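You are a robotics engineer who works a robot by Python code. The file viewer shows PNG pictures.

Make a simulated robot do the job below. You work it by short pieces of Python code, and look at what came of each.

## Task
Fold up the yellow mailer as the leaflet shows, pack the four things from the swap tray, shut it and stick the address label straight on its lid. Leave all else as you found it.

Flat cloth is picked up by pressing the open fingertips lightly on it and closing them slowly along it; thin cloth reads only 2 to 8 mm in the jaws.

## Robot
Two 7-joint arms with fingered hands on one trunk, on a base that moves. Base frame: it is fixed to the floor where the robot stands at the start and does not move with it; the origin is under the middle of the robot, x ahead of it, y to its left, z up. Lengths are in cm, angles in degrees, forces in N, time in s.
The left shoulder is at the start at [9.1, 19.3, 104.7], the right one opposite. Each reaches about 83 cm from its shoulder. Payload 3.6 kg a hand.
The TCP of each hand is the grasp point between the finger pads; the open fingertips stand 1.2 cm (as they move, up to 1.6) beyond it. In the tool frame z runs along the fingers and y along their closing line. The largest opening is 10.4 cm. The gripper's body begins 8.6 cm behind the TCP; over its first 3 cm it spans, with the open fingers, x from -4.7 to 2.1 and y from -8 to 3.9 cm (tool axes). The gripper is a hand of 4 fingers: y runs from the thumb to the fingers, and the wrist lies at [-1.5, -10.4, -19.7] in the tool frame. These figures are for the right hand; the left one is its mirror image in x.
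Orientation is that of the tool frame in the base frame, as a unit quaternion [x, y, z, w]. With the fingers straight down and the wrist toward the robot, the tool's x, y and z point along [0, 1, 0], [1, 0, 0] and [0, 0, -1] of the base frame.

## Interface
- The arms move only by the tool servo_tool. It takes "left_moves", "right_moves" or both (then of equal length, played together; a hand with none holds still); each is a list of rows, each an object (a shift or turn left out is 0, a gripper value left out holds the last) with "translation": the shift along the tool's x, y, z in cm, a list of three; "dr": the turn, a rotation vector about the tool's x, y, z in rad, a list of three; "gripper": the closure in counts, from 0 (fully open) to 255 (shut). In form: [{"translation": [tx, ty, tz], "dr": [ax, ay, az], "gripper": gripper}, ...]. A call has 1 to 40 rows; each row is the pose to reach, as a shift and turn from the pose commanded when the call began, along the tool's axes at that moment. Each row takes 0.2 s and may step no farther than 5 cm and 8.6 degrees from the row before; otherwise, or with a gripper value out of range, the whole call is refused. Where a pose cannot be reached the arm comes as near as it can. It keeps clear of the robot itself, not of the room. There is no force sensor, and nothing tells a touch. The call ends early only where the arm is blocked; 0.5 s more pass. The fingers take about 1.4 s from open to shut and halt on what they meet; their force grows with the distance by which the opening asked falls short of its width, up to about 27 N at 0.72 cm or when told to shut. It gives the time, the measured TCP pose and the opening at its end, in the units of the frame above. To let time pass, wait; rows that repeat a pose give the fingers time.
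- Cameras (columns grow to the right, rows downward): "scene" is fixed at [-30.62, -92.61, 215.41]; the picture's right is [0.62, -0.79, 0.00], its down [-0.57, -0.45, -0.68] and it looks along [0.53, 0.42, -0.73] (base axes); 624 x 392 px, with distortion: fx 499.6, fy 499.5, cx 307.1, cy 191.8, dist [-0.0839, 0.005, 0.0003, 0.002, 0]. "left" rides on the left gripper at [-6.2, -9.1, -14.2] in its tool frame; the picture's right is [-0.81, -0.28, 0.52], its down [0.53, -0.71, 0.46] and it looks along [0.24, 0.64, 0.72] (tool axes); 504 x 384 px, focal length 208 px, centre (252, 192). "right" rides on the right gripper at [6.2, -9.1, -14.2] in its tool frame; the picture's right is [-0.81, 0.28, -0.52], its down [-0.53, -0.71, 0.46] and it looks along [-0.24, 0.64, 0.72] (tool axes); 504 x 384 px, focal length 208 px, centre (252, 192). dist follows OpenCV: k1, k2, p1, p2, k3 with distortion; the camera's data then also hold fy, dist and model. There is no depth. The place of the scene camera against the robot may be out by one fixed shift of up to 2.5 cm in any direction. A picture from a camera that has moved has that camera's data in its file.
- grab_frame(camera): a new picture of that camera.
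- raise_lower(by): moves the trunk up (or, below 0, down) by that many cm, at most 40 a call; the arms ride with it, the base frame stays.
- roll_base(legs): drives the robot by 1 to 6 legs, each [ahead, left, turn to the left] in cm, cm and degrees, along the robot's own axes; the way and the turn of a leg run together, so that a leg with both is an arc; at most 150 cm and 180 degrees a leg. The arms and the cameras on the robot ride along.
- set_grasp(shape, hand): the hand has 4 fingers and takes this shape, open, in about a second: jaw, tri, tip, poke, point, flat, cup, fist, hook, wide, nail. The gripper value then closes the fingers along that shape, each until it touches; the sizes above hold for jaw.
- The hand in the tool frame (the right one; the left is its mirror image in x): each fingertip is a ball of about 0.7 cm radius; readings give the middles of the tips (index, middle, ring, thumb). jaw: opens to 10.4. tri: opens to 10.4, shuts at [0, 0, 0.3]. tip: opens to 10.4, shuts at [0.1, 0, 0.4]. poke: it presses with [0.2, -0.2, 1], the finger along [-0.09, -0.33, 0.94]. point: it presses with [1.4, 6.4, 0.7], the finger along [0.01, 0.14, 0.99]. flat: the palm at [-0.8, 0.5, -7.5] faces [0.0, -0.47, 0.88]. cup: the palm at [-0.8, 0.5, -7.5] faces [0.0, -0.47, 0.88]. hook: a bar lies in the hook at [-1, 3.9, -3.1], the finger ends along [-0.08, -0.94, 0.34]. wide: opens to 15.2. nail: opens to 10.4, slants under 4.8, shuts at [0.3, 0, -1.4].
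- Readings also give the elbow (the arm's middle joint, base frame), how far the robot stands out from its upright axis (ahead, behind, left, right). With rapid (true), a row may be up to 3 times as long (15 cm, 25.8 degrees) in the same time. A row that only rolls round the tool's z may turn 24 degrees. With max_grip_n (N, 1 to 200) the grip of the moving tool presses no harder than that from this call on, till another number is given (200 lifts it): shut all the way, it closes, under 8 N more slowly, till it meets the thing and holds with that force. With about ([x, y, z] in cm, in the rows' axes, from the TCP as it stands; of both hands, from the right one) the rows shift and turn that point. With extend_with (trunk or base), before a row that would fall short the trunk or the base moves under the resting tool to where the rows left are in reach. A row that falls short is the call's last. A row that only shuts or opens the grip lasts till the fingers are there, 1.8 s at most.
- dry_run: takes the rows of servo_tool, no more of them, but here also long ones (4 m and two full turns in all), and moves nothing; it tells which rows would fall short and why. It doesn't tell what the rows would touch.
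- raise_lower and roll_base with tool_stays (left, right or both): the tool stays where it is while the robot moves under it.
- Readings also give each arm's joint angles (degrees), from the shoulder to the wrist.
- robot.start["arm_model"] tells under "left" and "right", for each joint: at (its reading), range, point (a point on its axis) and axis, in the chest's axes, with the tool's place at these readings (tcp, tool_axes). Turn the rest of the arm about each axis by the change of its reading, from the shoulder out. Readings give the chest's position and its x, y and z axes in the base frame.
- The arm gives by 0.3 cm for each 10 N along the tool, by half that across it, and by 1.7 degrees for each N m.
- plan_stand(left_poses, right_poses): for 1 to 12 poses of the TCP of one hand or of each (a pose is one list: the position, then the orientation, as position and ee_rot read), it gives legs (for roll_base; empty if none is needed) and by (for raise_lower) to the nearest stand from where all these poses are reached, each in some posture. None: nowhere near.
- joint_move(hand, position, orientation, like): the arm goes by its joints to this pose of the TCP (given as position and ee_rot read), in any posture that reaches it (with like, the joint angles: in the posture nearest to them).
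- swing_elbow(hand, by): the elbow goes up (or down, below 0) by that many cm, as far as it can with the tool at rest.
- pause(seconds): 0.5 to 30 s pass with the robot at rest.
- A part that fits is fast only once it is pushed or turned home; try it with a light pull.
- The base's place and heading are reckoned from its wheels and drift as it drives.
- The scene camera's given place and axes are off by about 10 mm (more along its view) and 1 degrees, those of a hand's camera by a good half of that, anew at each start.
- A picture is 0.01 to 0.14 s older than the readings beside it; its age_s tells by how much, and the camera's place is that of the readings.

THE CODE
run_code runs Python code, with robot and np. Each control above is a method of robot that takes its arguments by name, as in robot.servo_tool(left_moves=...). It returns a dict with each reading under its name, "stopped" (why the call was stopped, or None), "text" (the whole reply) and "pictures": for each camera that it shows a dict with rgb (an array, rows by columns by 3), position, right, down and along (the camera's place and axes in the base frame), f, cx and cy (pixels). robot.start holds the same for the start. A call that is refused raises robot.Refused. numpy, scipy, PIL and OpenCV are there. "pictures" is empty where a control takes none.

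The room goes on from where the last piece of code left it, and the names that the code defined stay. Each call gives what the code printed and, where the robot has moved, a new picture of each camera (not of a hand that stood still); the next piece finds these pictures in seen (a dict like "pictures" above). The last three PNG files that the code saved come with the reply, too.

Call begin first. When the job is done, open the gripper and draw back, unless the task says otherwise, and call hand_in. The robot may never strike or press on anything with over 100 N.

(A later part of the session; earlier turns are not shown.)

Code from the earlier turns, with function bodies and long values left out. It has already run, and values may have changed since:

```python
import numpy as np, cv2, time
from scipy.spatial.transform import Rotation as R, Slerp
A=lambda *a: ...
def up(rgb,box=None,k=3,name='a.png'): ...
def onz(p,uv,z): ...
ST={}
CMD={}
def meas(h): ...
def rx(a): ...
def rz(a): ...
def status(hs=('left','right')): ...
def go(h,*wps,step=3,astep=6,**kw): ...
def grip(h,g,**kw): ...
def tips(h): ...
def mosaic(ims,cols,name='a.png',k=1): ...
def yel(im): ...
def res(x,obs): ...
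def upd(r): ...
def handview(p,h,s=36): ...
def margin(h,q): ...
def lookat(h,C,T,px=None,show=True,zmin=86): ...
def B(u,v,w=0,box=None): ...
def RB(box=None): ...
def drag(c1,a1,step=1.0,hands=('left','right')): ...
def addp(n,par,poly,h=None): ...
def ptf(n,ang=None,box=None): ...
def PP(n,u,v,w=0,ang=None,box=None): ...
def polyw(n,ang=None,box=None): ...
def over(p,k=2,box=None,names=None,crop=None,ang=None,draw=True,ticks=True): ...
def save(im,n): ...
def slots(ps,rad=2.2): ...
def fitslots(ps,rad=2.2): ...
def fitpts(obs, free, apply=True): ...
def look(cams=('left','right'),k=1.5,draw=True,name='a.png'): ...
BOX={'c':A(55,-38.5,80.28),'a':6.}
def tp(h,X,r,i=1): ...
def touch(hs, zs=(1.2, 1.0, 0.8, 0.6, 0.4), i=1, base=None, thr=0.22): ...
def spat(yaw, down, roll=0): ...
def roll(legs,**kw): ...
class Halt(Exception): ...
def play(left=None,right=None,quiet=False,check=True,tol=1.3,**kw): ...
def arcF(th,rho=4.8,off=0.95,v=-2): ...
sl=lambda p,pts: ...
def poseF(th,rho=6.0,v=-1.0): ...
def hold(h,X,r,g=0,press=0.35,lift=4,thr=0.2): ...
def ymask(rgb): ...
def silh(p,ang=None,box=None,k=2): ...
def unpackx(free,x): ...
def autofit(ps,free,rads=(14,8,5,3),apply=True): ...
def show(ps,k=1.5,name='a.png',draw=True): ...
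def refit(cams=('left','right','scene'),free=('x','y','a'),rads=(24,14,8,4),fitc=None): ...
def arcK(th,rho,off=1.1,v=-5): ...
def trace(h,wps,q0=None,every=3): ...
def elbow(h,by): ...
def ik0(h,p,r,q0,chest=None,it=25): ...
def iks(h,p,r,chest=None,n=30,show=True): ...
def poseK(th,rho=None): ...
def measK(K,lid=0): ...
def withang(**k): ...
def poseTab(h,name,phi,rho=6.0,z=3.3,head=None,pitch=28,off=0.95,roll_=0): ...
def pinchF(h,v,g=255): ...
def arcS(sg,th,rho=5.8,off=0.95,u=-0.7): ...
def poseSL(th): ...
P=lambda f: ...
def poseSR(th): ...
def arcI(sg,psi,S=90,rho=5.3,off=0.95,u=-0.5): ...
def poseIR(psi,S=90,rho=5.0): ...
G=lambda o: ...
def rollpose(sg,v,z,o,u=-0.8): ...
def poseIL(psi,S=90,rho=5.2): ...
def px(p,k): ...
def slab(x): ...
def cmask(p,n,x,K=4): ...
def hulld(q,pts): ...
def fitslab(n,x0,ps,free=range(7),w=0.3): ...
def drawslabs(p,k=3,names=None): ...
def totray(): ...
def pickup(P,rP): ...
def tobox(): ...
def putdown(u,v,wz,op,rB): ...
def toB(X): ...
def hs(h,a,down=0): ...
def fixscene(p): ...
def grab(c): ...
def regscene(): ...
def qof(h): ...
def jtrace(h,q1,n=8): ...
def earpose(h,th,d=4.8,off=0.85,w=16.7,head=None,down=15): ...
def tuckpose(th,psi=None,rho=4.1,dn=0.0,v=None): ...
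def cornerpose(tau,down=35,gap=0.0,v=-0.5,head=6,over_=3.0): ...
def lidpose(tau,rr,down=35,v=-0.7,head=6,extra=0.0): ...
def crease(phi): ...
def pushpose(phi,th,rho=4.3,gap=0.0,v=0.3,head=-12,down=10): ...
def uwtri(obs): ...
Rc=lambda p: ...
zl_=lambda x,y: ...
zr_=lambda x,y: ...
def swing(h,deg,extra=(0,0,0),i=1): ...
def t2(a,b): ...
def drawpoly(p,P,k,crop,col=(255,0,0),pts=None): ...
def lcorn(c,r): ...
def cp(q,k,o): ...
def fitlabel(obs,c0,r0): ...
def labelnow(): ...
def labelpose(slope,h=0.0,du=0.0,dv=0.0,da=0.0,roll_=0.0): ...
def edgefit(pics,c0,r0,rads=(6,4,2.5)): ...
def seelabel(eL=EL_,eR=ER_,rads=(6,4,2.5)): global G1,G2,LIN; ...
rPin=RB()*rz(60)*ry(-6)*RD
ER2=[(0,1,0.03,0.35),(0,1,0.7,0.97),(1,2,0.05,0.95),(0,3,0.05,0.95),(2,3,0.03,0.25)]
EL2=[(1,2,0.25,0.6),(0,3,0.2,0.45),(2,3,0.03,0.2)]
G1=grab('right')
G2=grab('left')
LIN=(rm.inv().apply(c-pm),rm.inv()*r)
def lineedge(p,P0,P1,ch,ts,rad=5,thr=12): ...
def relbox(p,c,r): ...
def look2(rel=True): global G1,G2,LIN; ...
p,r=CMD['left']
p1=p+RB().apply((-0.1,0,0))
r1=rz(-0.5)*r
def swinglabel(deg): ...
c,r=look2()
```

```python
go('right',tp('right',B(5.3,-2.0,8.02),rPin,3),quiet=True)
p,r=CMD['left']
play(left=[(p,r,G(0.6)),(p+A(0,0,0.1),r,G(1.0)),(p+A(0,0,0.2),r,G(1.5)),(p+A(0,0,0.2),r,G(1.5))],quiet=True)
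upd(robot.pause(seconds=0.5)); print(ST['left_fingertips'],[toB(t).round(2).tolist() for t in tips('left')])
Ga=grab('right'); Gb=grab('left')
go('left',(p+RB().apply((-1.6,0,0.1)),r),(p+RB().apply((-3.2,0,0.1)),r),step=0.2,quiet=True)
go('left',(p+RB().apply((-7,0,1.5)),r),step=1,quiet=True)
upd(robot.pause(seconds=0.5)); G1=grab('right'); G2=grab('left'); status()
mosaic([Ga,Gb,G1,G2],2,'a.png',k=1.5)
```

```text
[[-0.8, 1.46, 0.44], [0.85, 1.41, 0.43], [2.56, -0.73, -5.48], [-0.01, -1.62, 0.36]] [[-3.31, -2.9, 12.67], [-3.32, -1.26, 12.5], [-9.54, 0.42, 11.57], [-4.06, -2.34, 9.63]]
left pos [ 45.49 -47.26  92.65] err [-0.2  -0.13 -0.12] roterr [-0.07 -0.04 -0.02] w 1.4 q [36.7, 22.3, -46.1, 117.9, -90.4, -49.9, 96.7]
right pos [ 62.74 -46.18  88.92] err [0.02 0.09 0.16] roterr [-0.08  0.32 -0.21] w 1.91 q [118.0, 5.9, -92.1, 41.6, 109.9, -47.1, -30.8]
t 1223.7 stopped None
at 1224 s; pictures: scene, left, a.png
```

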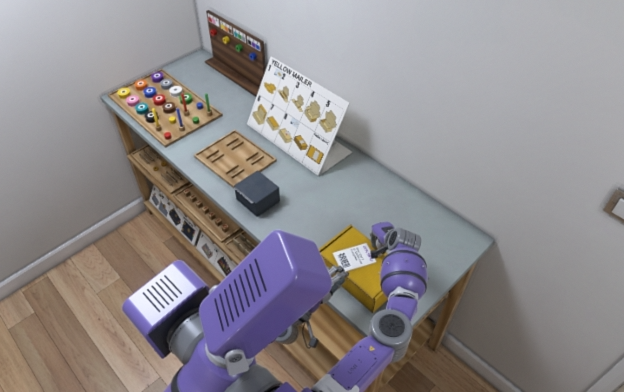

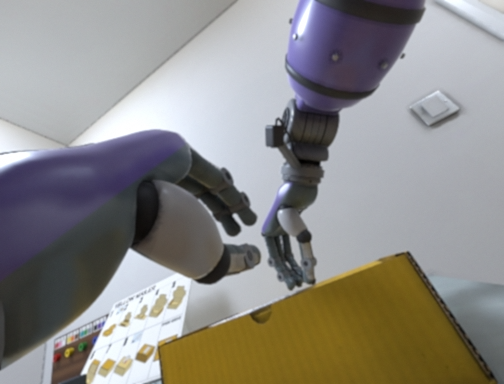

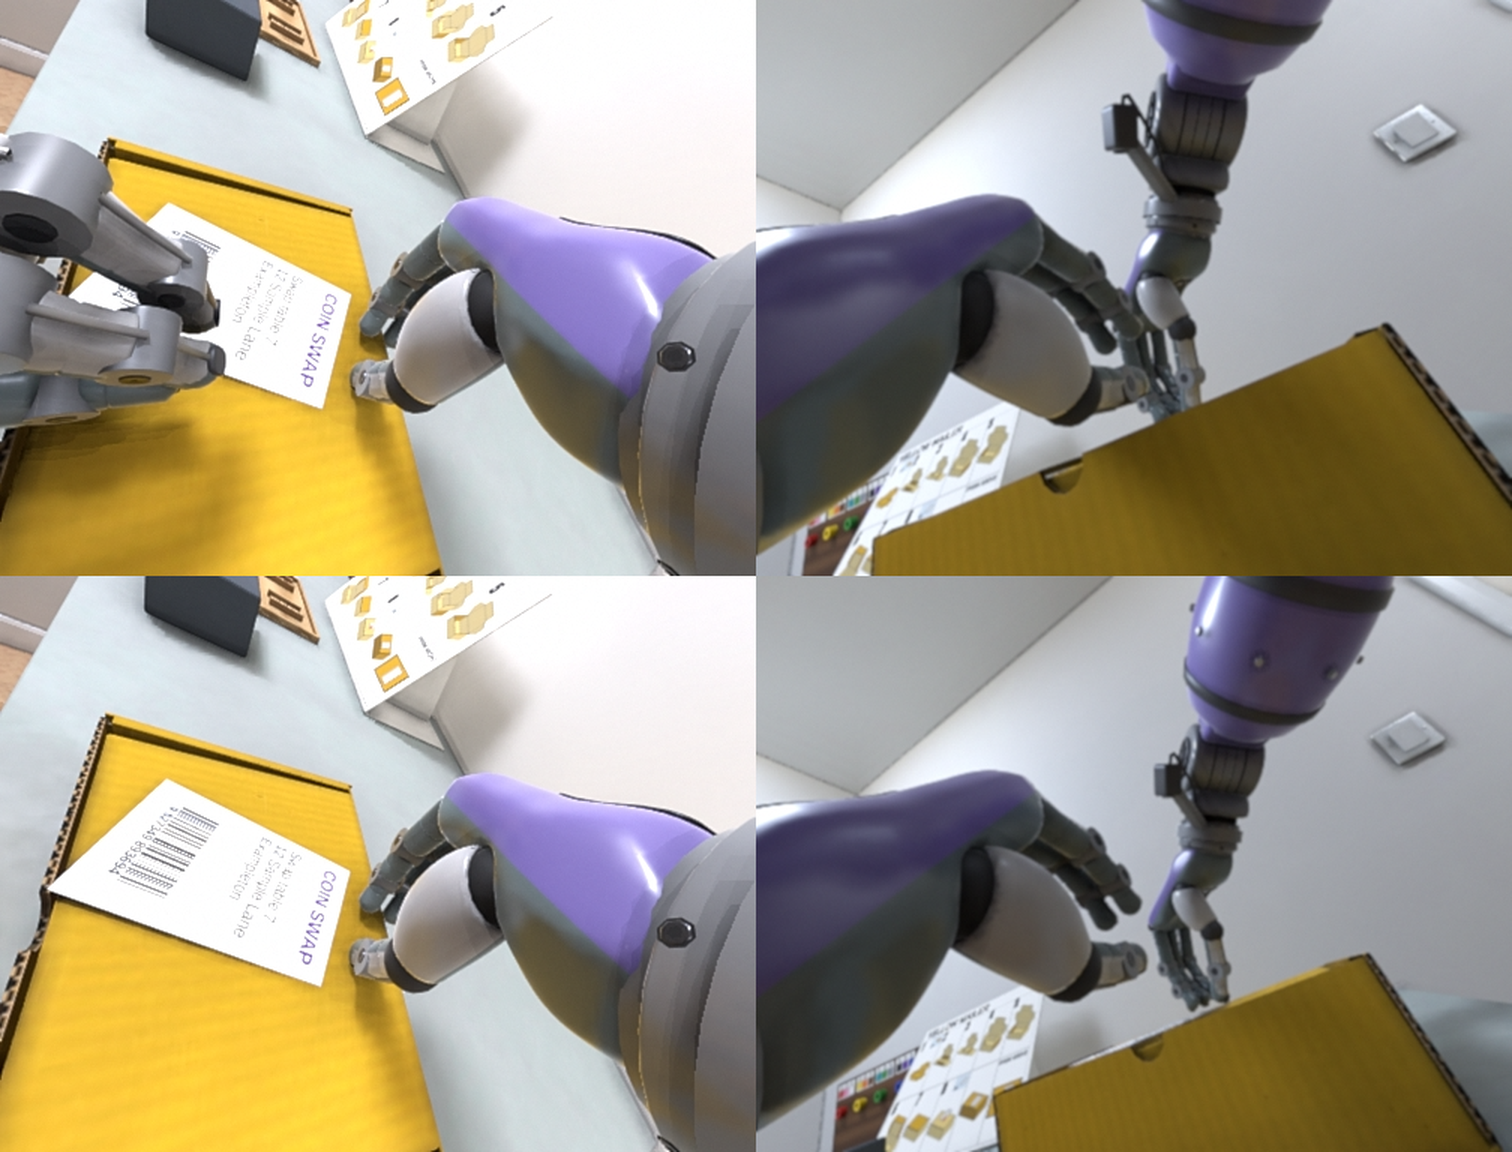

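```python
import inspect
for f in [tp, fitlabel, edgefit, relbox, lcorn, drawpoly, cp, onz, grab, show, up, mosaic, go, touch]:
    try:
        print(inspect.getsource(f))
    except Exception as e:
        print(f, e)
status()
print(BOX)
P1=grab('right'); P2=grab('left'); P3=grab('scene')
from PIL import Image
Image.fromarray(P1['rgb']).resize((1512,1152),Image.LANCZOS).save('a.png')
Image.fromarray(P2['rgb']).resize((1512,1152),Image.LANCZOS).save('b.png')
Image.fromarray(P3['rgb']).resize((1560,980),Image.LANCZOS).save('c.png')
```

```text
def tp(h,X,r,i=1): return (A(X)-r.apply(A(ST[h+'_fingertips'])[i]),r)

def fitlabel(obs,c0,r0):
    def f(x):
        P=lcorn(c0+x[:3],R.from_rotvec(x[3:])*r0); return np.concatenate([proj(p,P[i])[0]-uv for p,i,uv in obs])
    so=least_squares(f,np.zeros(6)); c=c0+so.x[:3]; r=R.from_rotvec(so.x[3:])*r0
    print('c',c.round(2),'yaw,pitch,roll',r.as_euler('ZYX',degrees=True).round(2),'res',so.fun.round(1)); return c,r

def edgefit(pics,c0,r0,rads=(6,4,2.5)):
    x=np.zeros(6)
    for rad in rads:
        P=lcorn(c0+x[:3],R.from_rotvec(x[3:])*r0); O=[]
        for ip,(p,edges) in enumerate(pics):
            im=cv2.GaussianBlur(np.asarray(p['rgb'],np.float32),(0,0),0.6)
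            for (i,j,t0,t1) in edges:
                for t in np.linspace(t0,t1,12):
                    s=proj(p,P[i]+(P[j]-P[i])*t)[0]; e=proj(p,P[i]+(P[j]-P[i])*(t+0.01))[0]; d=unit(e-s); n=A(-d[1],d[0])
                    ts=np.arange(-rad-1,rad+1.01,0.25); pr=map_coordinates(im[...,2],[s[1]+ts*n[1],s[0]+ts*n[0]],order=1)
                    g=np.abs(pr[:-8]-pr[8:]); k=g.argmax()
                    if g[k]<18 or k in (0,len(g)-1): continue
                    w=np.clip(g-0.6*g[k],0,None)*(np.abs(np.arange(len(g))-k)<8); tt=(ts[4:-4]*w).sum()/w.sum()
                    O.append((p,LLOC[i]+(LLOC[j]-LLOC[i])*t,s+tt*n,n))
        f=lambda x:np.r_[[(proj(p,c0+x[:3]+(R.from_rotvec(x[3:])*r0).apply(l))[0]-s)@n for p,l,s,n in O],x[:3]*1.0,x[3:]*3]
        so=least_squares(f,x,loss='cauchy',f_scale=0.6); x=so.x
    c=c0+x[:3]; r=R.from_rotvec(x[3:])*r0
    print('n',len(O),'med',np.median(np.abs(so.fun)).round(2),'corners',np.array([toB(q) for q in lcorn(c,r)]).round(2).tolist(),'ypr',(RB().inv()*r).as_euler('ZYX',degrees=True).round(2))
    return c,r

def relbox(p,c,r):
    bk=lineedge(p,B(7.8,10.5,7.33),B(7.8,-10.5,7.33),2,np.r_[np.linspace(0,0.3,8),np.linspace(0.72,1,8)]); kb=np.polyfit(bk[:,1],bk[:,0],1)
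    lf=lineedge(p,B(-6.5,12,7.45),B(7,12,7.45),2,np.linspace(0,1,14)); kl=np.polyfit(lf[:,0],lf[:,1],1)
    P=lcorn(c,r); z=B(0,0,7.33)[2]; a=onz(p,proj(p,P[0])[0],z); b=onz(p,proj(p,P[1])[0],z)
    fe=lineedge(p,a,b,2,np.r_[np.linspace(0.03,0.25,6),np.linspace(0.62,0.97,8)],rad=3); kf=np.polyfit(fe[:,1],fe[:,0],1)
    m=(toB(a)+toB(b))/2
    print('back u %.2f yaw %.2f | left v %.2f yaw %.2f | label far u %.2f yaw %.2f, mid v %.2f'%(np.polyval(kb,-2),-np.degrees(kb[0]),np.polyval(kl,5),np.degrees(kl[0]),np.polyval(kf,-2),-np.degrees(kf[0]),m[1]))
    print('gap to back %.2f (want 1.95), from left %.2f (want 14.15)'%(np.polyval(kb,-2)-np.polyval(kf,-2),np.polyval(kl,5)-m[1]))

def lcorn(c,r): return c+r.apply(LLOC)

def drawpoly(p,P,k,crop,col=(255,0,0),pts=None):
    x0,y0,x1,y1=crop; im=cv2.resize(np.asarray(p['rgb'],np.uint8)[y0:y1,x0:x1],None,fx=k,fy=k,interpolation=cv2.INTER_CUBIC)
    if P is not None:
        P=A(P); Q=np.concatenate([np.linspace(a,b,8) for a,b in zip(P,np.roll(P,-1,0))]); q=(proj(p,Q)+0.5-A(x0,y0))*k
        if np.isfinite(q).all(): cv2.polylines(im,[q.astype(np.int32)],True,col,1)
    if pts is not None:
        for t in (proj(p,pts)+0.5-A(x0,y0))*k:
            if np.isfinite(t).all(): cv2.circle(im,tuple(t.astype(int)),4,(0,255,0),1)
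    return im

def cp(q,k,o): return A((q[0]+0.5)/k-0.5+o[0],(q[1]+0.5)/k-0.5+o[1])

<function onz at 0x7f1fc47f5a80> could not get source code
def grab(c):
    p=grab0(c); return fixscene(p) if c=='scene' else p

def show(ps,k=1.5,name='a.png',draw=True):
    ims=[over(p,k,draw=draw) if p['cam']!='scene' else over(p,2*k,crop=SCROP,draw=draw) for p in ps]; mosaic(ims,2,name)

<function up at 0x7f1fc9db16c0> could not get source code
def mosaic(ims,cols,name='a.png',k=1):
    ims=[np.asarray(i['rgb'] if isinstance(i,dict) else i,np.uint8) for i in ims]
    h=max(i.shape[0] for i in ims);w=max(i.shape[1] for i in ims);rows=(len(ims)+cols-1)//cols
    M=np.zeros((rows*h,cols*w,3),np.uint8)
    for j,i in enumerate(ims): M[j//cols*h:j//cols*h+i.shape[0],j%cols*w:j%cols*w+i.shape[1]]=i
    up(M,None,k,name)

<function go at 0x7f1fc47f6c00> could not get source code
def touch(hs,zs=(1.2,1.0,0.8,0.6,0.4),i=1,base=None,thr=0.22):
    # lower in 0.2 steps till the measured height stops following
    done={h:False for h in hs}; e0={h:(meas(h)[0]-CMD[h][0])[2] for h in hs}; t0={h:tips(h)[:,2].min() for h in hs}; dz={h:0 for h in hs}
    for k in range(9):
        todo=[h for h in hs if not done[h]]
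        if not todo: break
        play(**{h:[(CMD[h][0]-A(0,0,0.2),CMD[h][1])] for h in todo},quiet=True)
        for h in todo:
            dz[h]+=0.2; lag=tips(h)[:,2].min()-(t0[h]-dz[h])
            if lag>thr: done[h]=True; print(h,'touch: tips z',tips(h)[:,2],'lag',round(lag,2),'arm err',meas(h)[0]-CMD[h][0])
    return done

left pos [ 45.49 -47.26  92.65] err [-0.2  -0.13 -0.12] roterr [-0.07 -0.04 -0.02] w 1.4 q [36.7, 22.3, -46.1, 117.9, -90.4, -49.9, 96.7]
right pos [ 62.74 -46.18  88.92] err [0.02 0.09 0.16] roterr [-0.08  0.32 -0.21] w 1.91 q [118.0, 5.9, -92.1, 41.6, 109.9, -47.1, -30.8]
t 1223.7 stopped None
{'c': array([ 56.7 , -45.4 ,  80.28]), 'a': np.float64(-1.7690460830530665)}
at 1224 s; pictures: a.png, b.png, c.png
```

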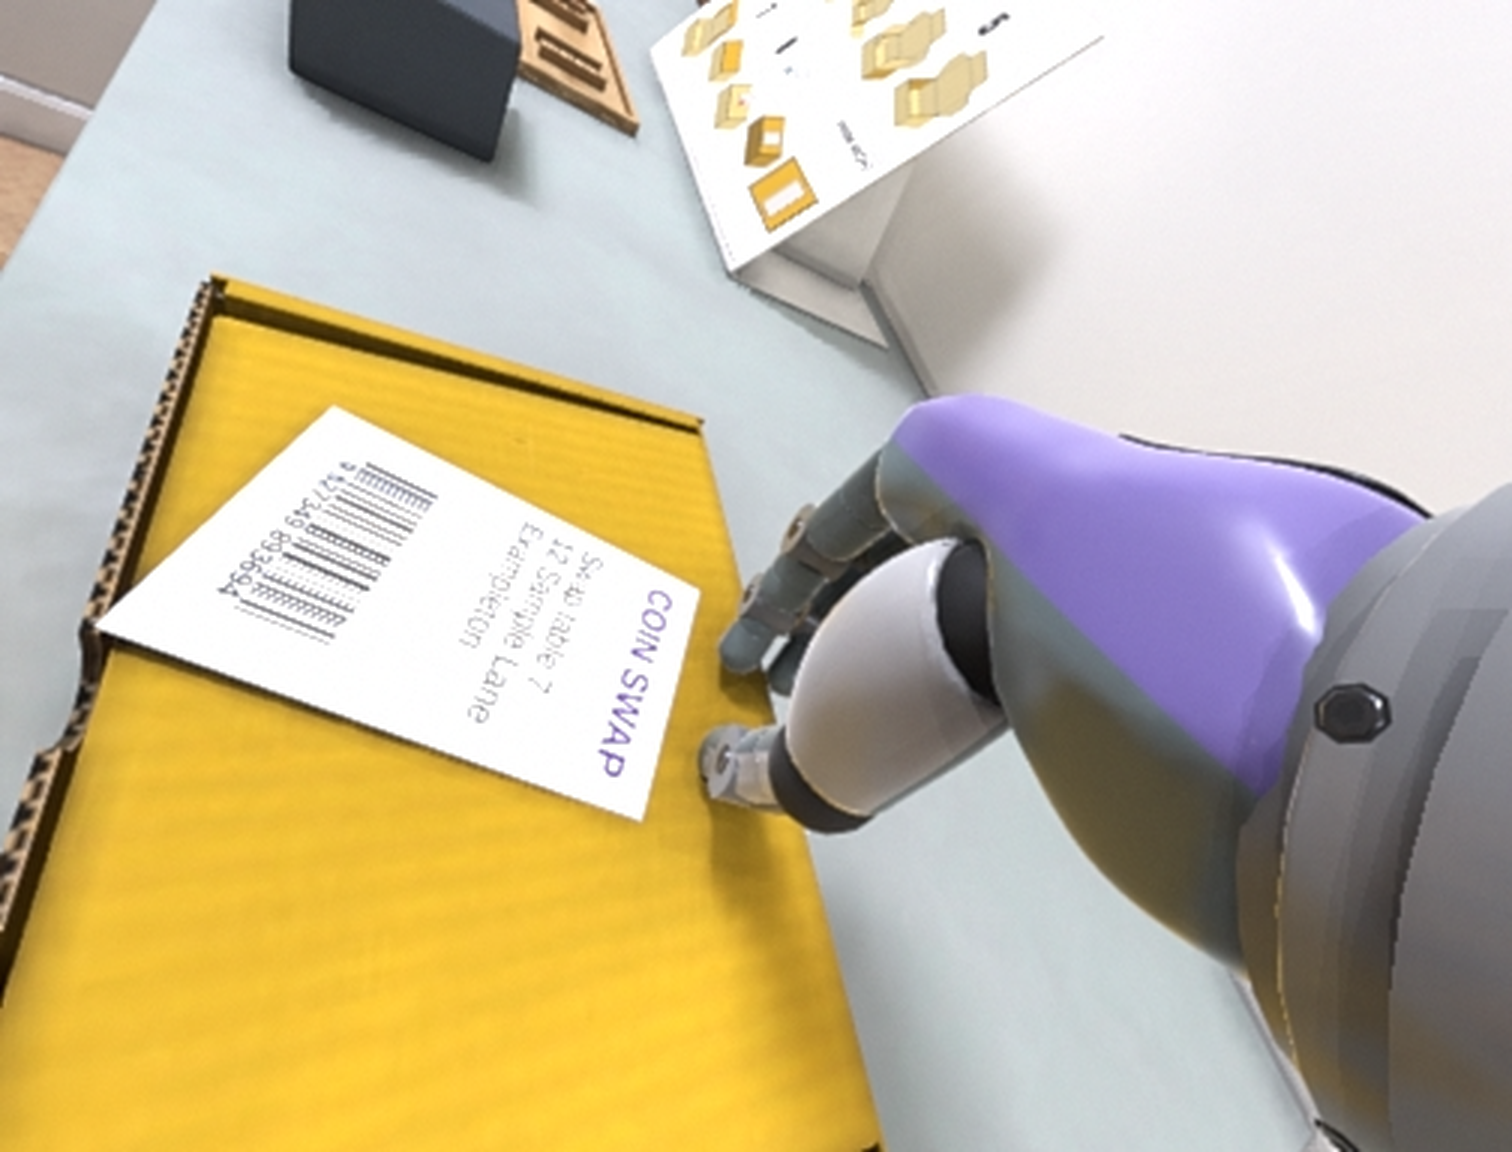

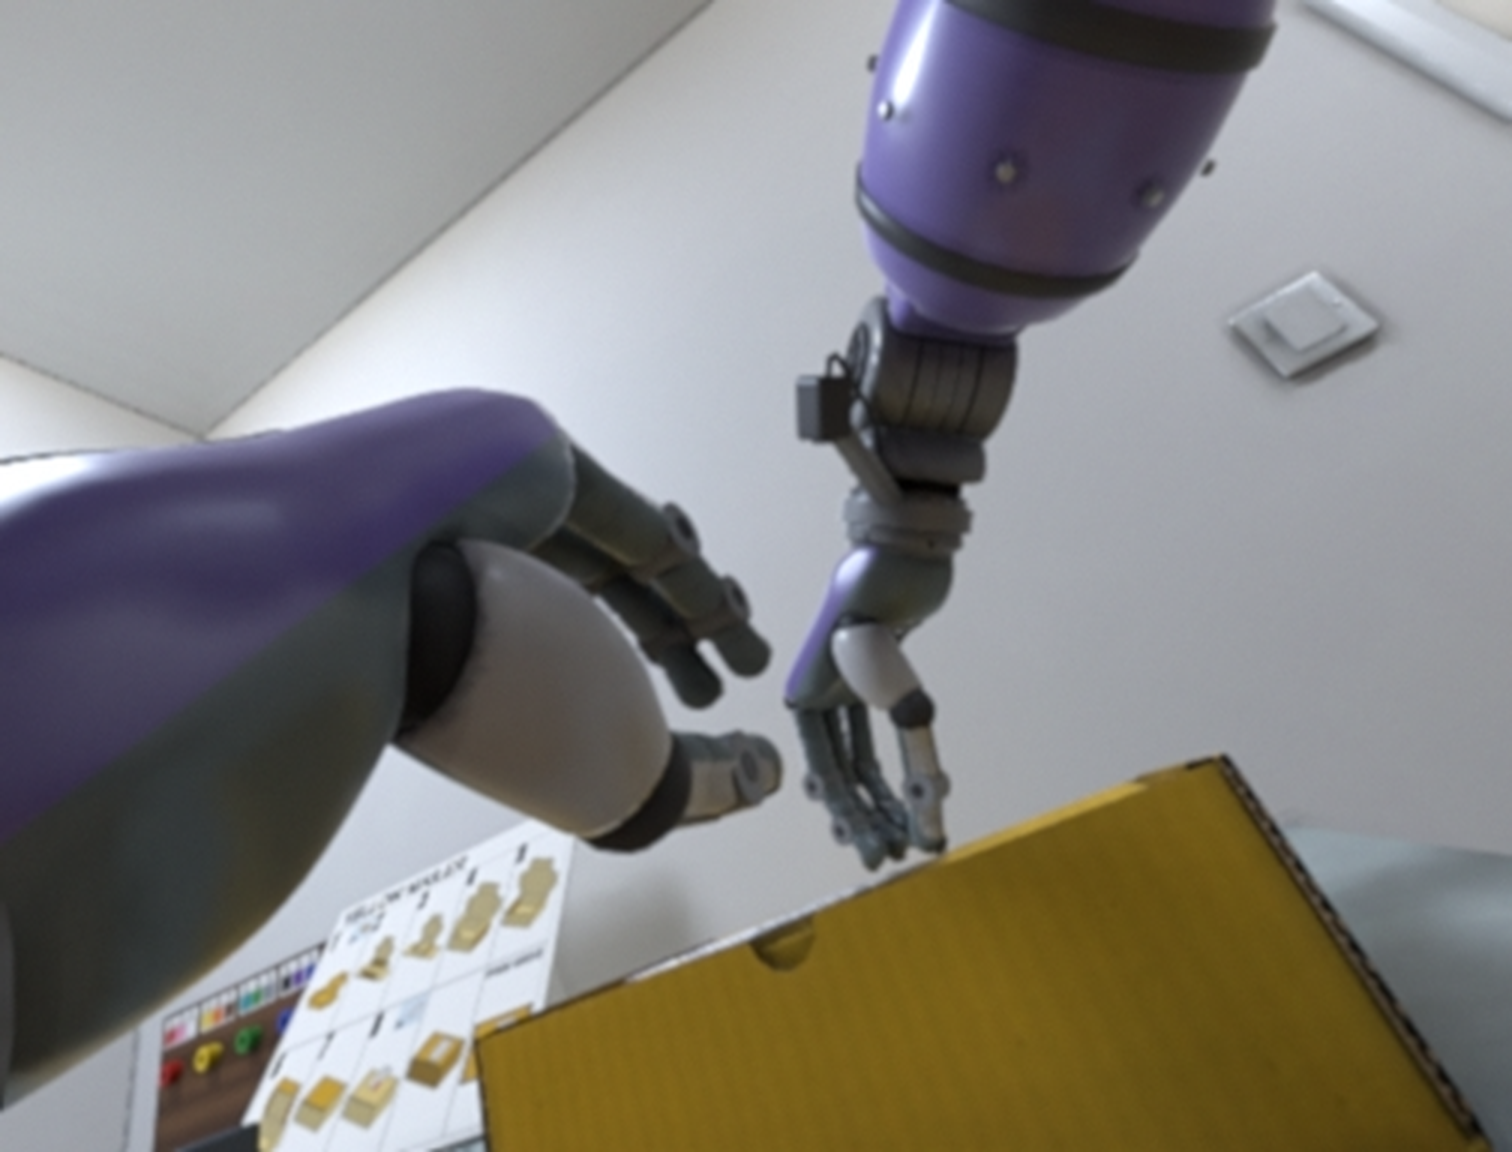

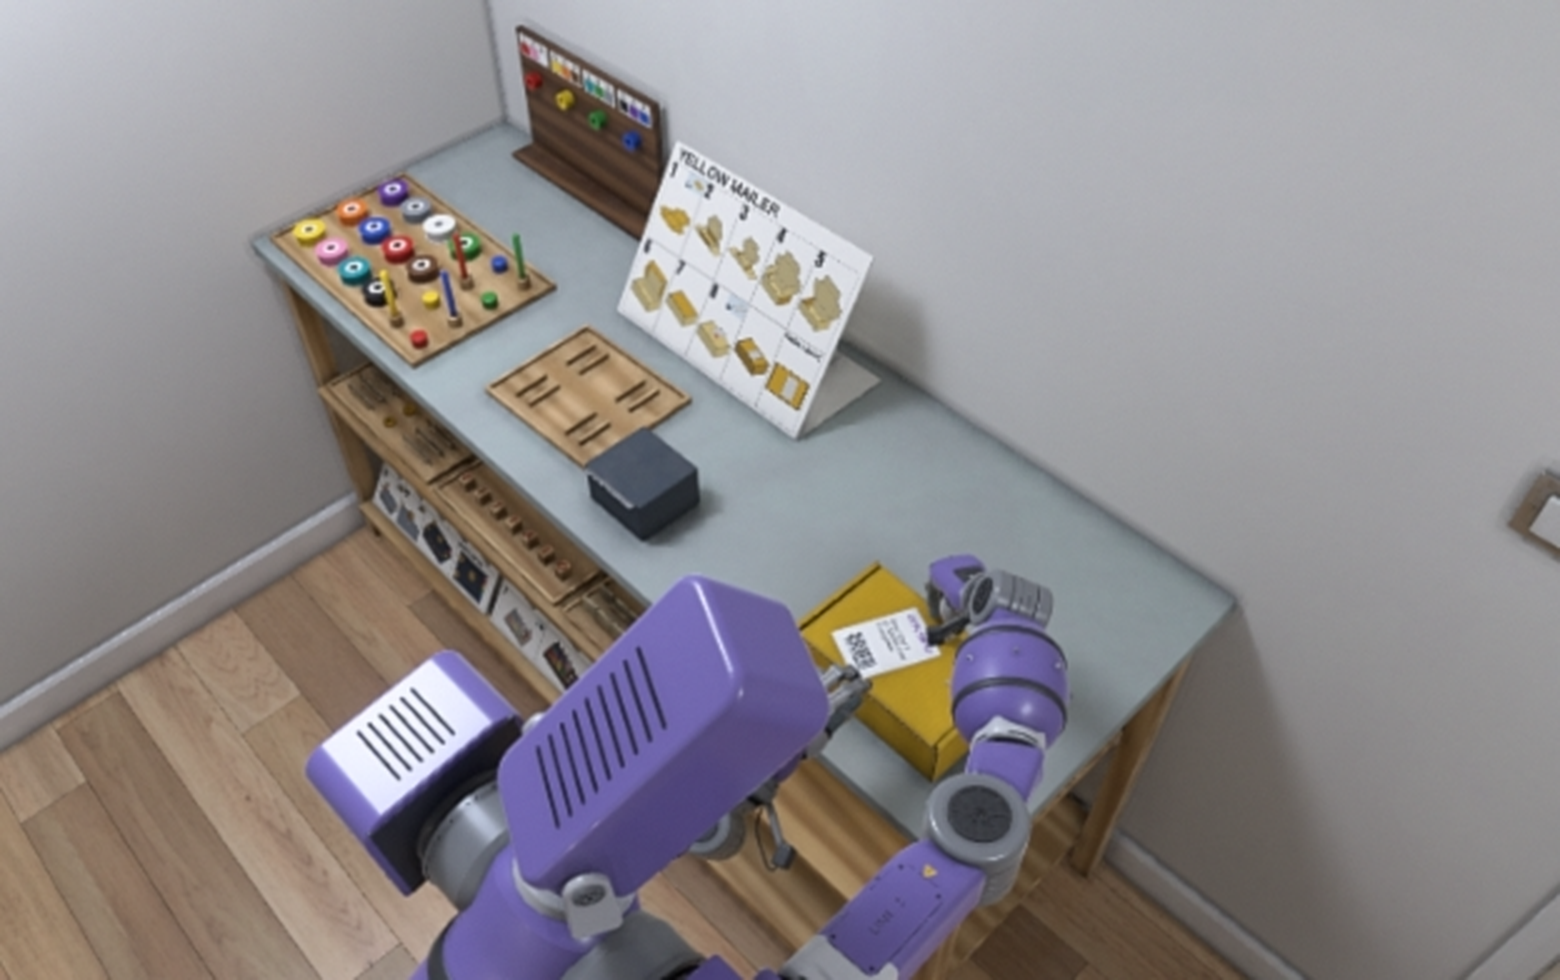

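```python
uv=[cp(q,3,(0,0)) for q in [(700,589),(641,821),(97,626),(334,405)]]
for w in (7.1,7.3):
    print(w,[toB(onz(P1,q,80.28+w)).round(2).tolist() for q in uv])
c0=np.mean([onz(P1,q,80.28+7.2) for q in uv],0)
c,r=fitlabel([(P1,i,uv[i]) for i in range(4)],c0,RB()*rz(-22))
print([toB(q).round(2).tolist() for q in lcorn(c,r)])
c,r=edgefit([(P1,[(0,1,0.05,0.95),(1,2,0.05,0.95),(2,3,0.05,0.95),(3,0,0.05,0.95)])],c,r,(4,2.5))
cL,rL=c,r
im1=drawpoly(P1,None,10,(10,160,110,270))
im2=drawpoly(P2,None,8,(180,270,340,350))
Image.fromarray(im1).save('a.png'); Image.fromarray(im2).save('b.png')
print(toB(P1['position']),toB(P2['position']))
print([toB(t).round(2) for t in tips('right')],[toB(t).round(2) for t in tips('left')])
```

```text
7.1 [[6.03, 3.65, 7.1], [2.89, -3.47, 7.1], [-7.58, 1.15, 7.1], [-4.51, 8.23, 7.1]]
7.3 [[5.89, 3.52, 7.3], [2.8, -3.51, 7.3], [-7.53, 1.04, 7.3], [-4.51, 8.03, 7.3]]
c [ 55.99 -42.97  87.33] yaw,pitch,roll [-25.51  -0.15   0.96] res [ 0.2  0.3 -0.1 -0.3 -0.   0.1 -0.  -0.1]
[[6.03, 3.6, 7.13], [2.94, -3.43, 7.01], [-7.61, 1.21, 6.98], [-4.51, 8.24, 7.1]]
n 48 med 0.06 corners [[5.99, 3.54, 7.24], [2.89, -3.49, 7.12], [-7.65, 1.15, 7.06], [-4.56, 8.18, 7.17]] ypr [-23.78  -0.33   0.87]
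[-4.21 -6.65 22.  ] [-25.97  -8.99   7.64]
[array([6.29, 0.99, 8.33]), array([7.84, 0.23, 8.45]), array([ 9.31, -0.5 ,  8.75]), array([ 5.29, -2.07,  8.18])] [array([-10.4 ,  -2.91,  13.76]), array([-10.41,  -1.27,  13.59]), array([-16.64,   0.42,  12.66]), array([-11.15,  -2.35,  10.72])]
at 1224 s; pictures: a.png, b.png
```

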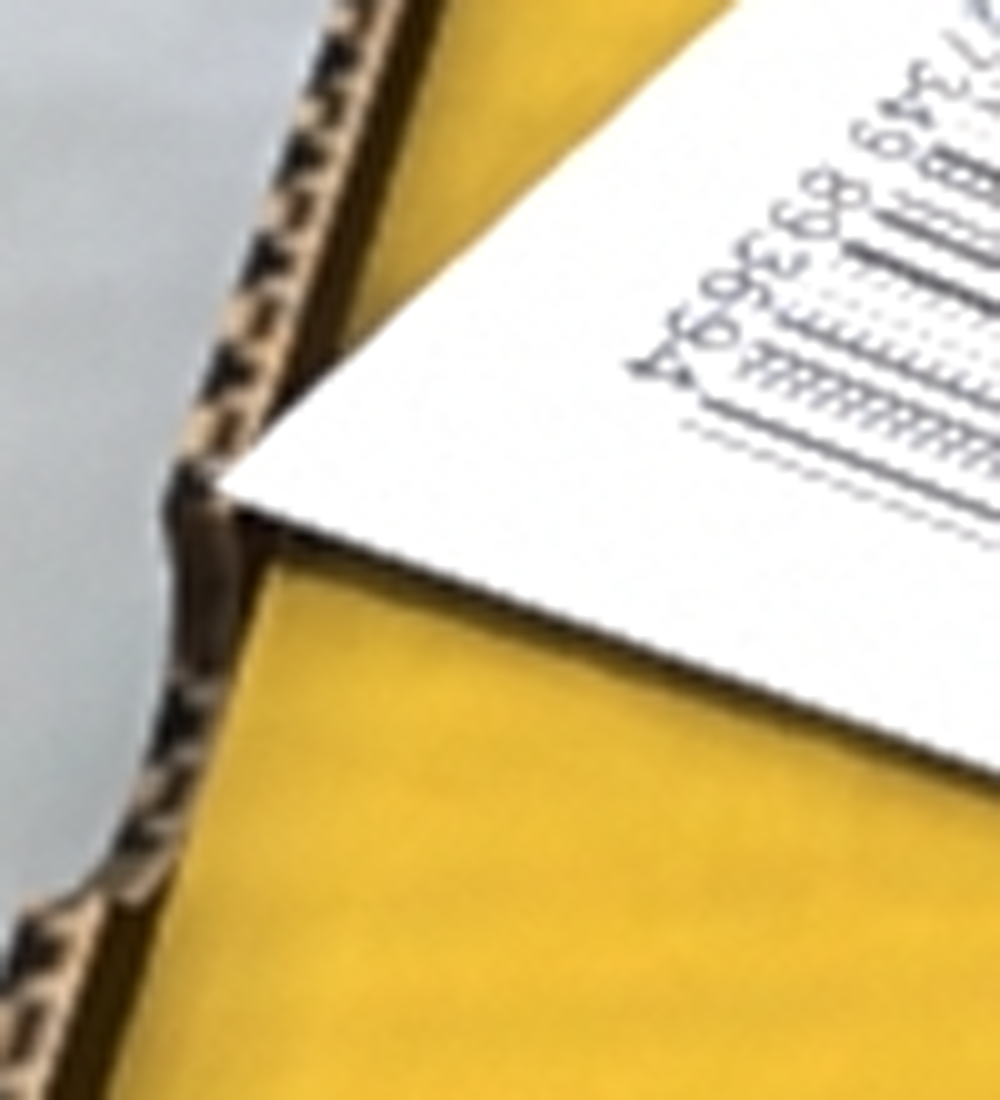

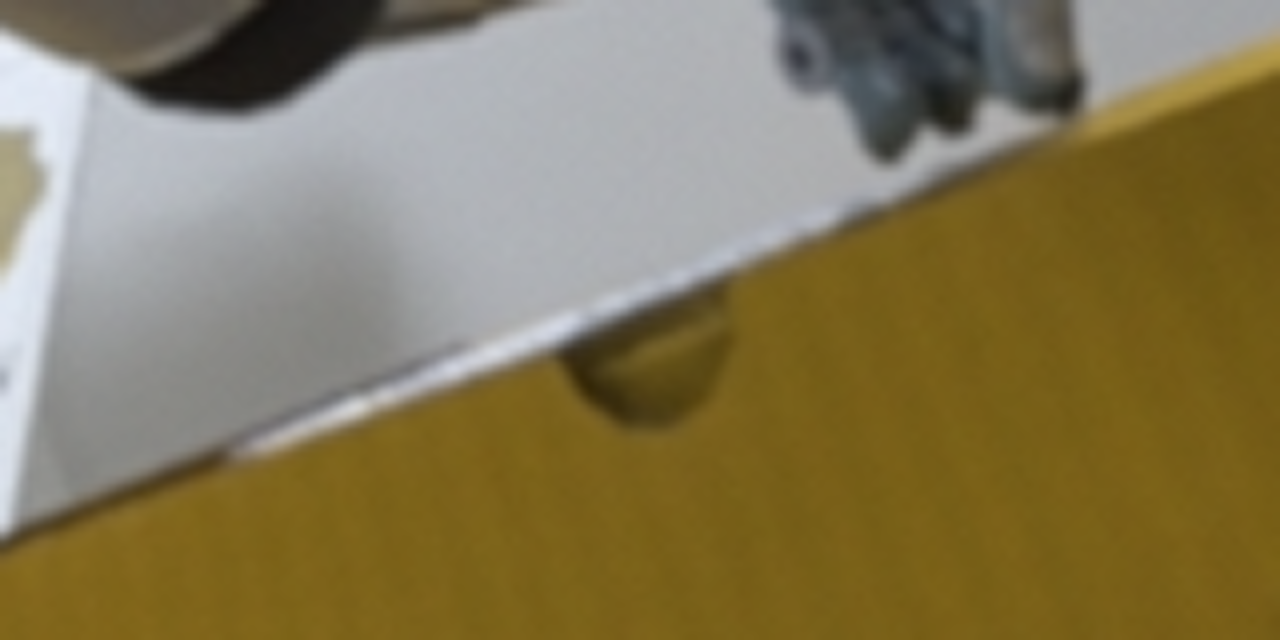

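```python
pl,rl=CMD['left'][:2]; pr,rr=CMD['right'][:2]
go('right',(pr+A(0,0,2.0),rr),quiet=True)
go('left',(pl+A(-5,0,3),rl),quiet=True)
grip('right',G(4.0))
print(A(ST['right_fingertips']).round(2))
for s in (12,-12):
    r_=rPin*rx(s); T=r_.apply(A(ST['right_fingertips'])); print(s,(T-T[3]).round(2).tolist())
```

```text
right pos [ 62.49 -46.52  90.61] err [-0.23 -0.25 -0.15] roterr [-0.08  0.32 -0.21] w 3.9 q [119.7, 6.9, -91.6, 43.4, 109.4, -48.3, -29.1]
t 1226.1 stopped None
[[ 0.56  2.6   0.42]
 [-1.05  2.74  0.4 ]
 [-2.68  2.73  0.13]
 [ 0.04 -2.78  0.25]]
12 [[2.37, 4.81, -0.73], [3.81, 4.08, -0.73], [5.2, 3.24, -0.46], [0.0, 0.0, 0.0]]
-12 [[2.28, 4.67, 1.5], [3.72, 3.93, 1.56], [5.05, 2.99, 1.82], [0.0, 0.0, 0.0]]
at 1226 s; pictures: scene, right, left
```

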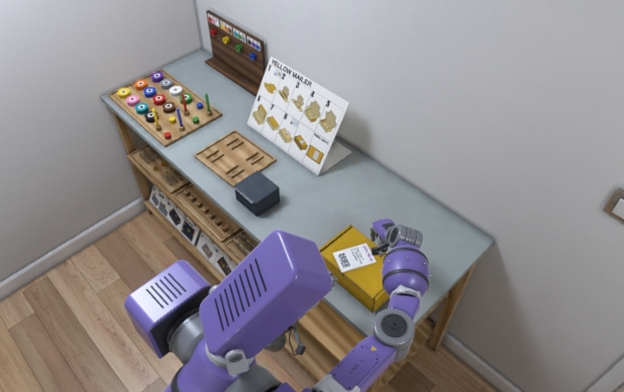

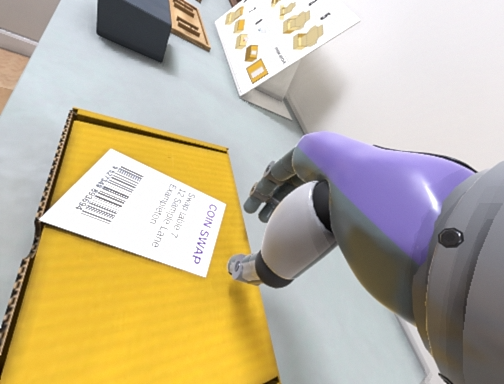

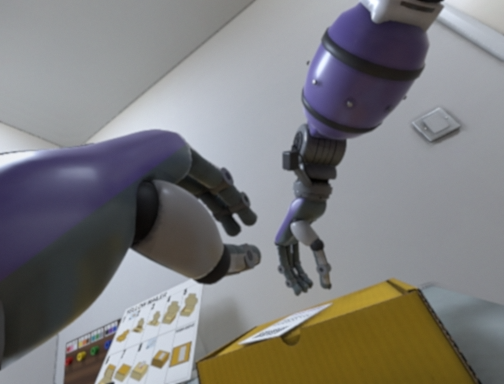

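```python
import io, contextlib
ALLE=[(0,1,0.05,0.95),(1,2,0.05,0.95),(2,3,0.05,0.95),(3,0,0.05,0.95)]
def track(rads=(8,4,2.5),edges=None,p=None,pr_=True):
    global cL,rL,PL
    PL=p or grab('right')
    with contextlib.redirect_stdout(io.StringIO()) as s:
        c,r=edgefit([(PL,edges or ALLE)],cL,rL,rads)
    cL,rL=c,r
    th=tips('right')[3]; loc=r.inv().apply(th-c)
    if pr_: print(s.getvalue()[:16],'c',toB(c).round(2),'ypr',(RB().inv()*r).as_euler('ZYX',degrees=True).round(2),'| thumb B',toB(th).round(2),'loc',loc.round(2),'dz',(th-c)[2].round(3))
    return c,r
rT=rPin*rx(-10)
TH=A(ST['right_fingertips'])[3].copy()
def tpose(u,v,w,r=None):
    r=r or rT
    return (B(u,v,w)-r.apply(TH),r)
go('right',tpose(5.8,0.5,9.5),quiet=True)
track()
for w in (8.7,8.5,8.35,8.2):
    go('right',tpose(5.8,0.5,w),quiet=True); print(w,end=' '); track()
Image.fromarray(drawpoly(PL,lcorn(cL,rL),3,(0,80,340,340),pts=tips('right'))).save('a.png')
```

```text
n 45 med 0.06 co c [-0.78  2.52  7.23] ypr [-23.78  -0.3    0.92] | thumb B [5.65 0.52 9.31] loc [6.7  0.8  2.03] dz 2.074
8.7 n 45 med 0.06 co c [-0.73  2.45  7.06] ypr [-23.84  -0.22   0.84] | thumb B [5.62 0.61 8.53] loc [6.56 0.9  1.44] dz 1.474
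8.5 n 44 med 0.07 co c [-0.65  2.43  7.27] ypr [-23.8   -0.28   0.73] | thumb B [5.71 0.53 8.22] loc [6.59 0.84 0.91] dz 0.954
8.35 n 44 med 0.06 co c [-0.77  2.4   7.22] ypr [-23.84  -0.33   0.87] | thumb B [5.65 0.41 8.33] loc [6.68 0.79 1.06] dz 1.111
8.2 n 44 med 0.06 co c [-0.77  2.39  7.23] ypr [-23.86  -0.4    0.85] | thumb B [5.64 0.39 8.31] loc [6.68 0.78 1.02] dz 1.078
at 1229 s; pictures: scene, right, a.png
```

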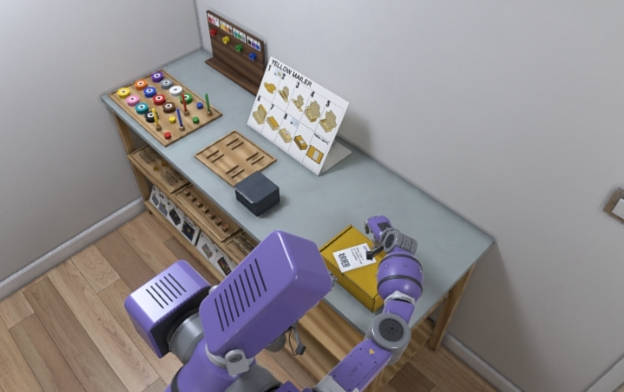

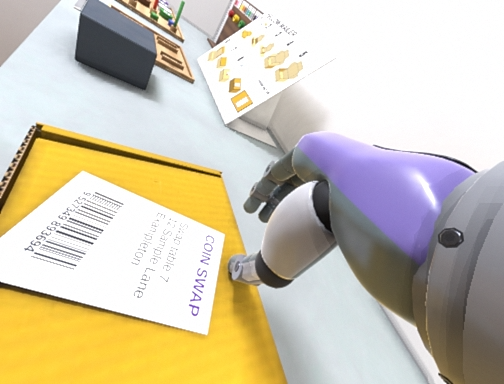

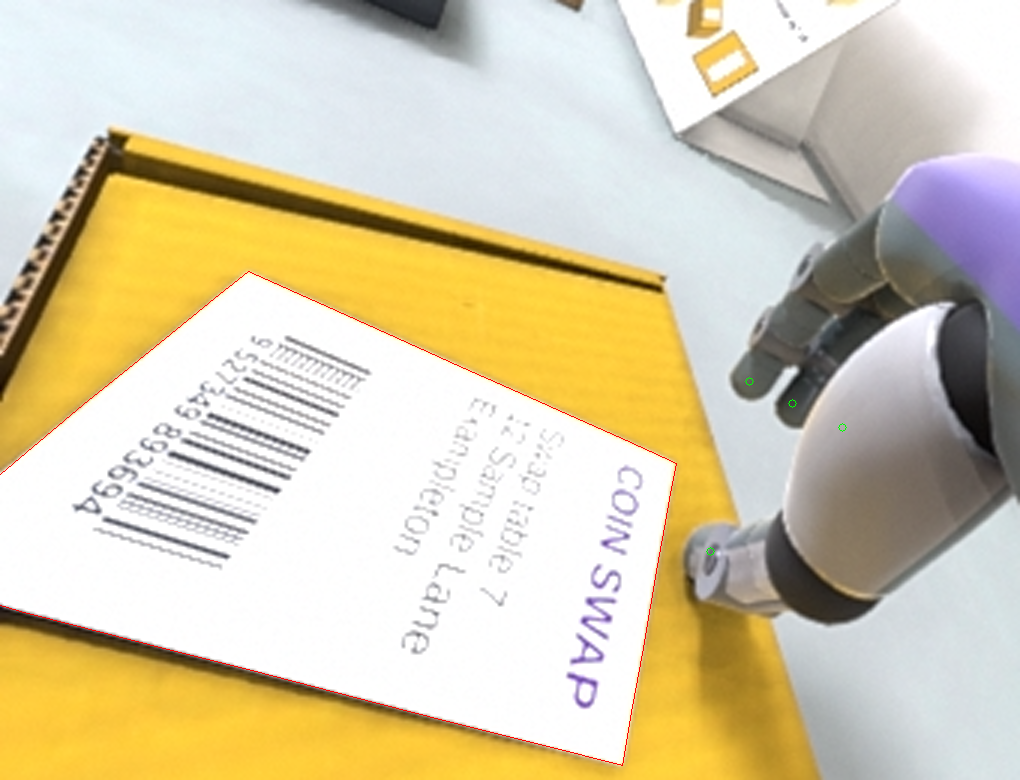

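```python
def camR(p): return R.from_matrix(np.c_[p['right'],p['down'],p['along']])
pm,rm=meas('right')
print('cam in tool',rm.inv().apply(A(PL['position'])-pm).round(2), (rm.inv()*camR(PL)).as_matrix().T.round(3))
CT=rm.inv().apply(A(PL['position'])-pm); CRt=rm.inv()*camR(PL)
THC=CRt.inv().apply(TH-CT); print(THC)
def track(rads=(8,4,2.5),edges=None,p=None,pr_=True):
    global cL,rL,PL,THL
    PL=p or grab('right')
    with contextlib.redirect_stdout(io.StringIO()) as s:
        c,r=edgefit([(PL,edges or ALLE)],cL,rL,rads)
    cL,rL=c,r
    th=A(PL['position'])+camR(PL).apply(THC); loc=r.inv().apply(th-c); THL=loc
    if pr_: print(s.getvalue()[:13],'c',toB(c).round(2),'ypr',(RB().inv()*r).as_euler('ZYX',degrees=True).round(2),'| thumb B',toB(th).round(2),'loc',loc.round(3))
    return c,r
track()
for w in (8.8,8.6,8.45,8.3,8.2,8.1,8.0):
    go('right',tpose(5.9,0.5,w),quiet=True); print(w,end=' '); track()
```

```text
cam in tool [  5.76  -8.73 -14.31] [[-0.82  0.27 -0.51]
 [-0.52 -0.72  0.46]
 [-0.24  0.64  0.73]]
[-1.18  5.41 15.79]
n 44 med 0.06 c [-0.77  2.4   7.21] ypr [-23.84  -0.37   0.78] | thumb B [5.64 0.39 8.31] loc [6.68 0.77 1.05]
8.8 n 43 med 0.06 c [-0.79  2.34  7.26] ypr [-23.87  -0.22   0.84] | thumb B [5.76 0.31 8.72] loc [6.82 0.81 1.42]
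8.6 n 43 med 0.07 c [-0.75  2.48  7.08] ypr [-23.77  -0.36   0.64] | thumb B [5.84 0.44 8.51] loc [6.86 0.81 1.38]
8.45 n 43 med 0.07 c [-0.79  2.54  7.2 ] ypr [-23.76  -0.35   0.78] | thumb B [5.87 0.57 8.46] loc [6.89 0.9  1.2 ]
8.3 n 43 med 0.05 c [-0.72  2.49  7.21] ypr [-23.72  -0.23   0.76] | thumb B [5.89 0.5  8.31] loc [6.86 0.86 1.05]
8.2 n 43 med 0.06 c [-0.83  2.41  7.15] ypr [-23.83  -0.38   0.81] | thumb B [5.72 0.41 8.23] loc [6.8  0.83 1.03]
8.1 n 44 med 0.05 c [-0.82  2.44  7.17] ypr [-23.81  -0.43   0.82] | thumb B [5.71 0.39 8.22] loc [6.81 0.78 0.99]
8.0 n 44 med 0.07 c [-0.73  2.41  7.33] ypr [-23.81  -0.27   0.74] | thumb B [5.75 0.37 8.42] loc [6.75 0.76 1.04]
at 1232 s; pictures: scene
```

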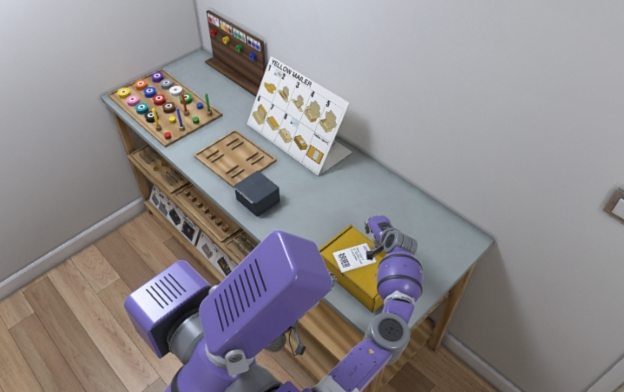

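```python
def wl(u): return 8.20+0.033*(u-5.9)
go('right',tpose(5.9,0.5,8.45),quiet=True)
go('right',tpose(5.9,0.5,wl(5.9)),quiet=True); track()
d=A(-0.914,0.407); q0=A(5.9,0.5)
for s in (0.5,1.0,1.4):
    q=q0+s*d; go('right',tpose(q[0],q[1],wl(q[0])),quiet=True,step=0.25); print(s,end=' '); track()
Image.fromarray(drawpoly(PL,lcorn(cL,rL),3,(0,80,340,340))).save('a.png')
```

```text
n 44 med 0.06 c [-0.73  2.39  7.2 ] ypr [-23.87  -0.34   0.66] | thumb B [5.73 0.26 8.39] loc [6.78 0.68 1.14]
0.5 n 45 med 0.06 c [-0.86  2.56  7.24] ypr [-23.87  -0.35   0.83] | thumb B [5.32 0.66 8.28] loc [6.42 0.78 0.99]
1.0 n 46 med 0.06 c [-0.81  2.53  7.21] ypr [-23.67  -0.37   0.65] | thumb B [4.9  0.83 8.27] loc [5.92 0.75 1.01]
1.4 n 47 med 0.07 c [-1.33  2.57  7.25] ypr [-23.53  -0.08   0.75] | thumb B [4.35 0.82 8.34] loc [5.9  0.68 1.06]
at 1237 s; pictures: scene, right, a.png
```

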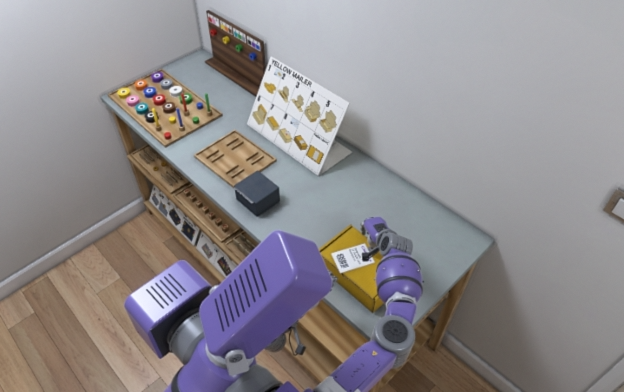

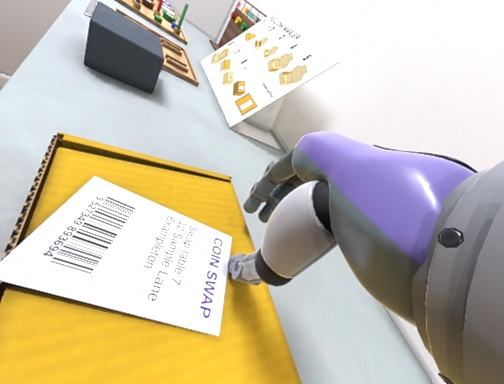

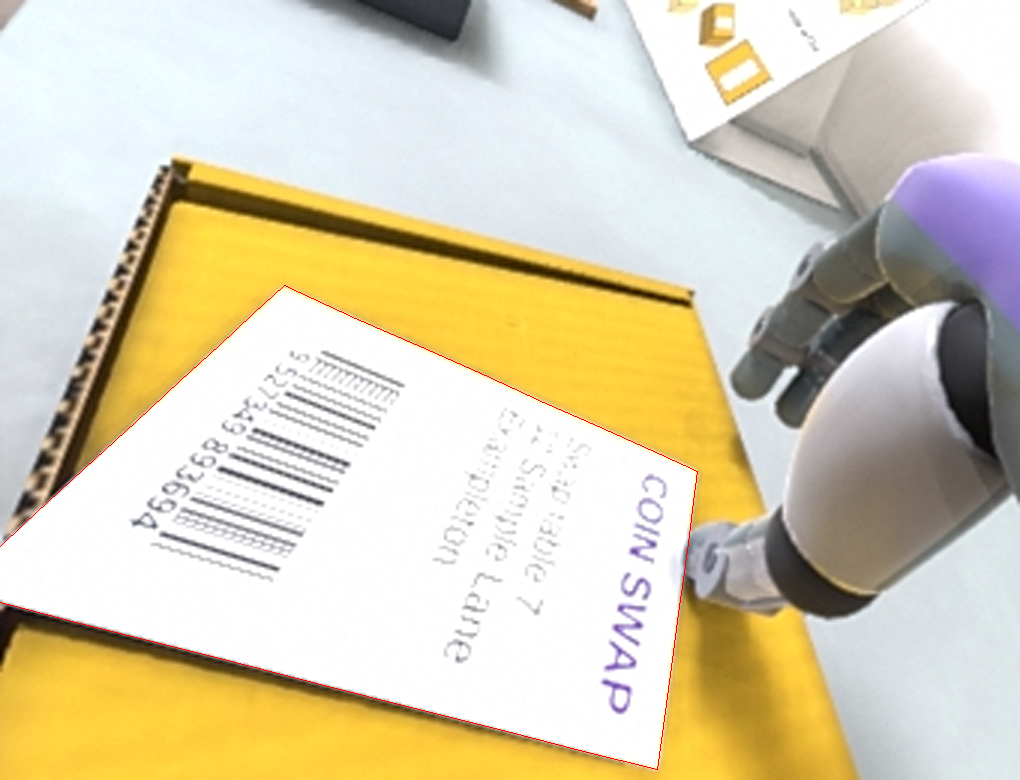

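```python
z=80.28+7.4
print('now  FL',toB(onz(PL,cp((173,158),3,(0,80)),z)).round(2),'BL',toB(onz(PL,cp((693,291),3,(0,80)),z)).round(2))
print('then FL',toB(onz(P1,cp((214,275),3,(0,0)),z)).round(2),'BL',toB(onz(P1,cp((702,420),3,(0,0)),z)).round(2))
P2=grab('left')
Image.fromarray(drawpoly(P2,lcorn(cL,rL),6,(180,250,420,384))).save('b.png')
Image.fromarray(drawpoly(PL,None,6,(180,250,420,384)) if False else drawpoly(P2,None,6,(180,250,420,384))).save('a.png')
```

```text
now  FL [-7.66 11.89  7.4 ] BL [ 7.67 11.94  7.4 ]
then FL [-7.55 11.71  7.4 ] BL [ 7.62 11.75  7.4 ]
at 1237 s; pictures: b.png, a.png
```

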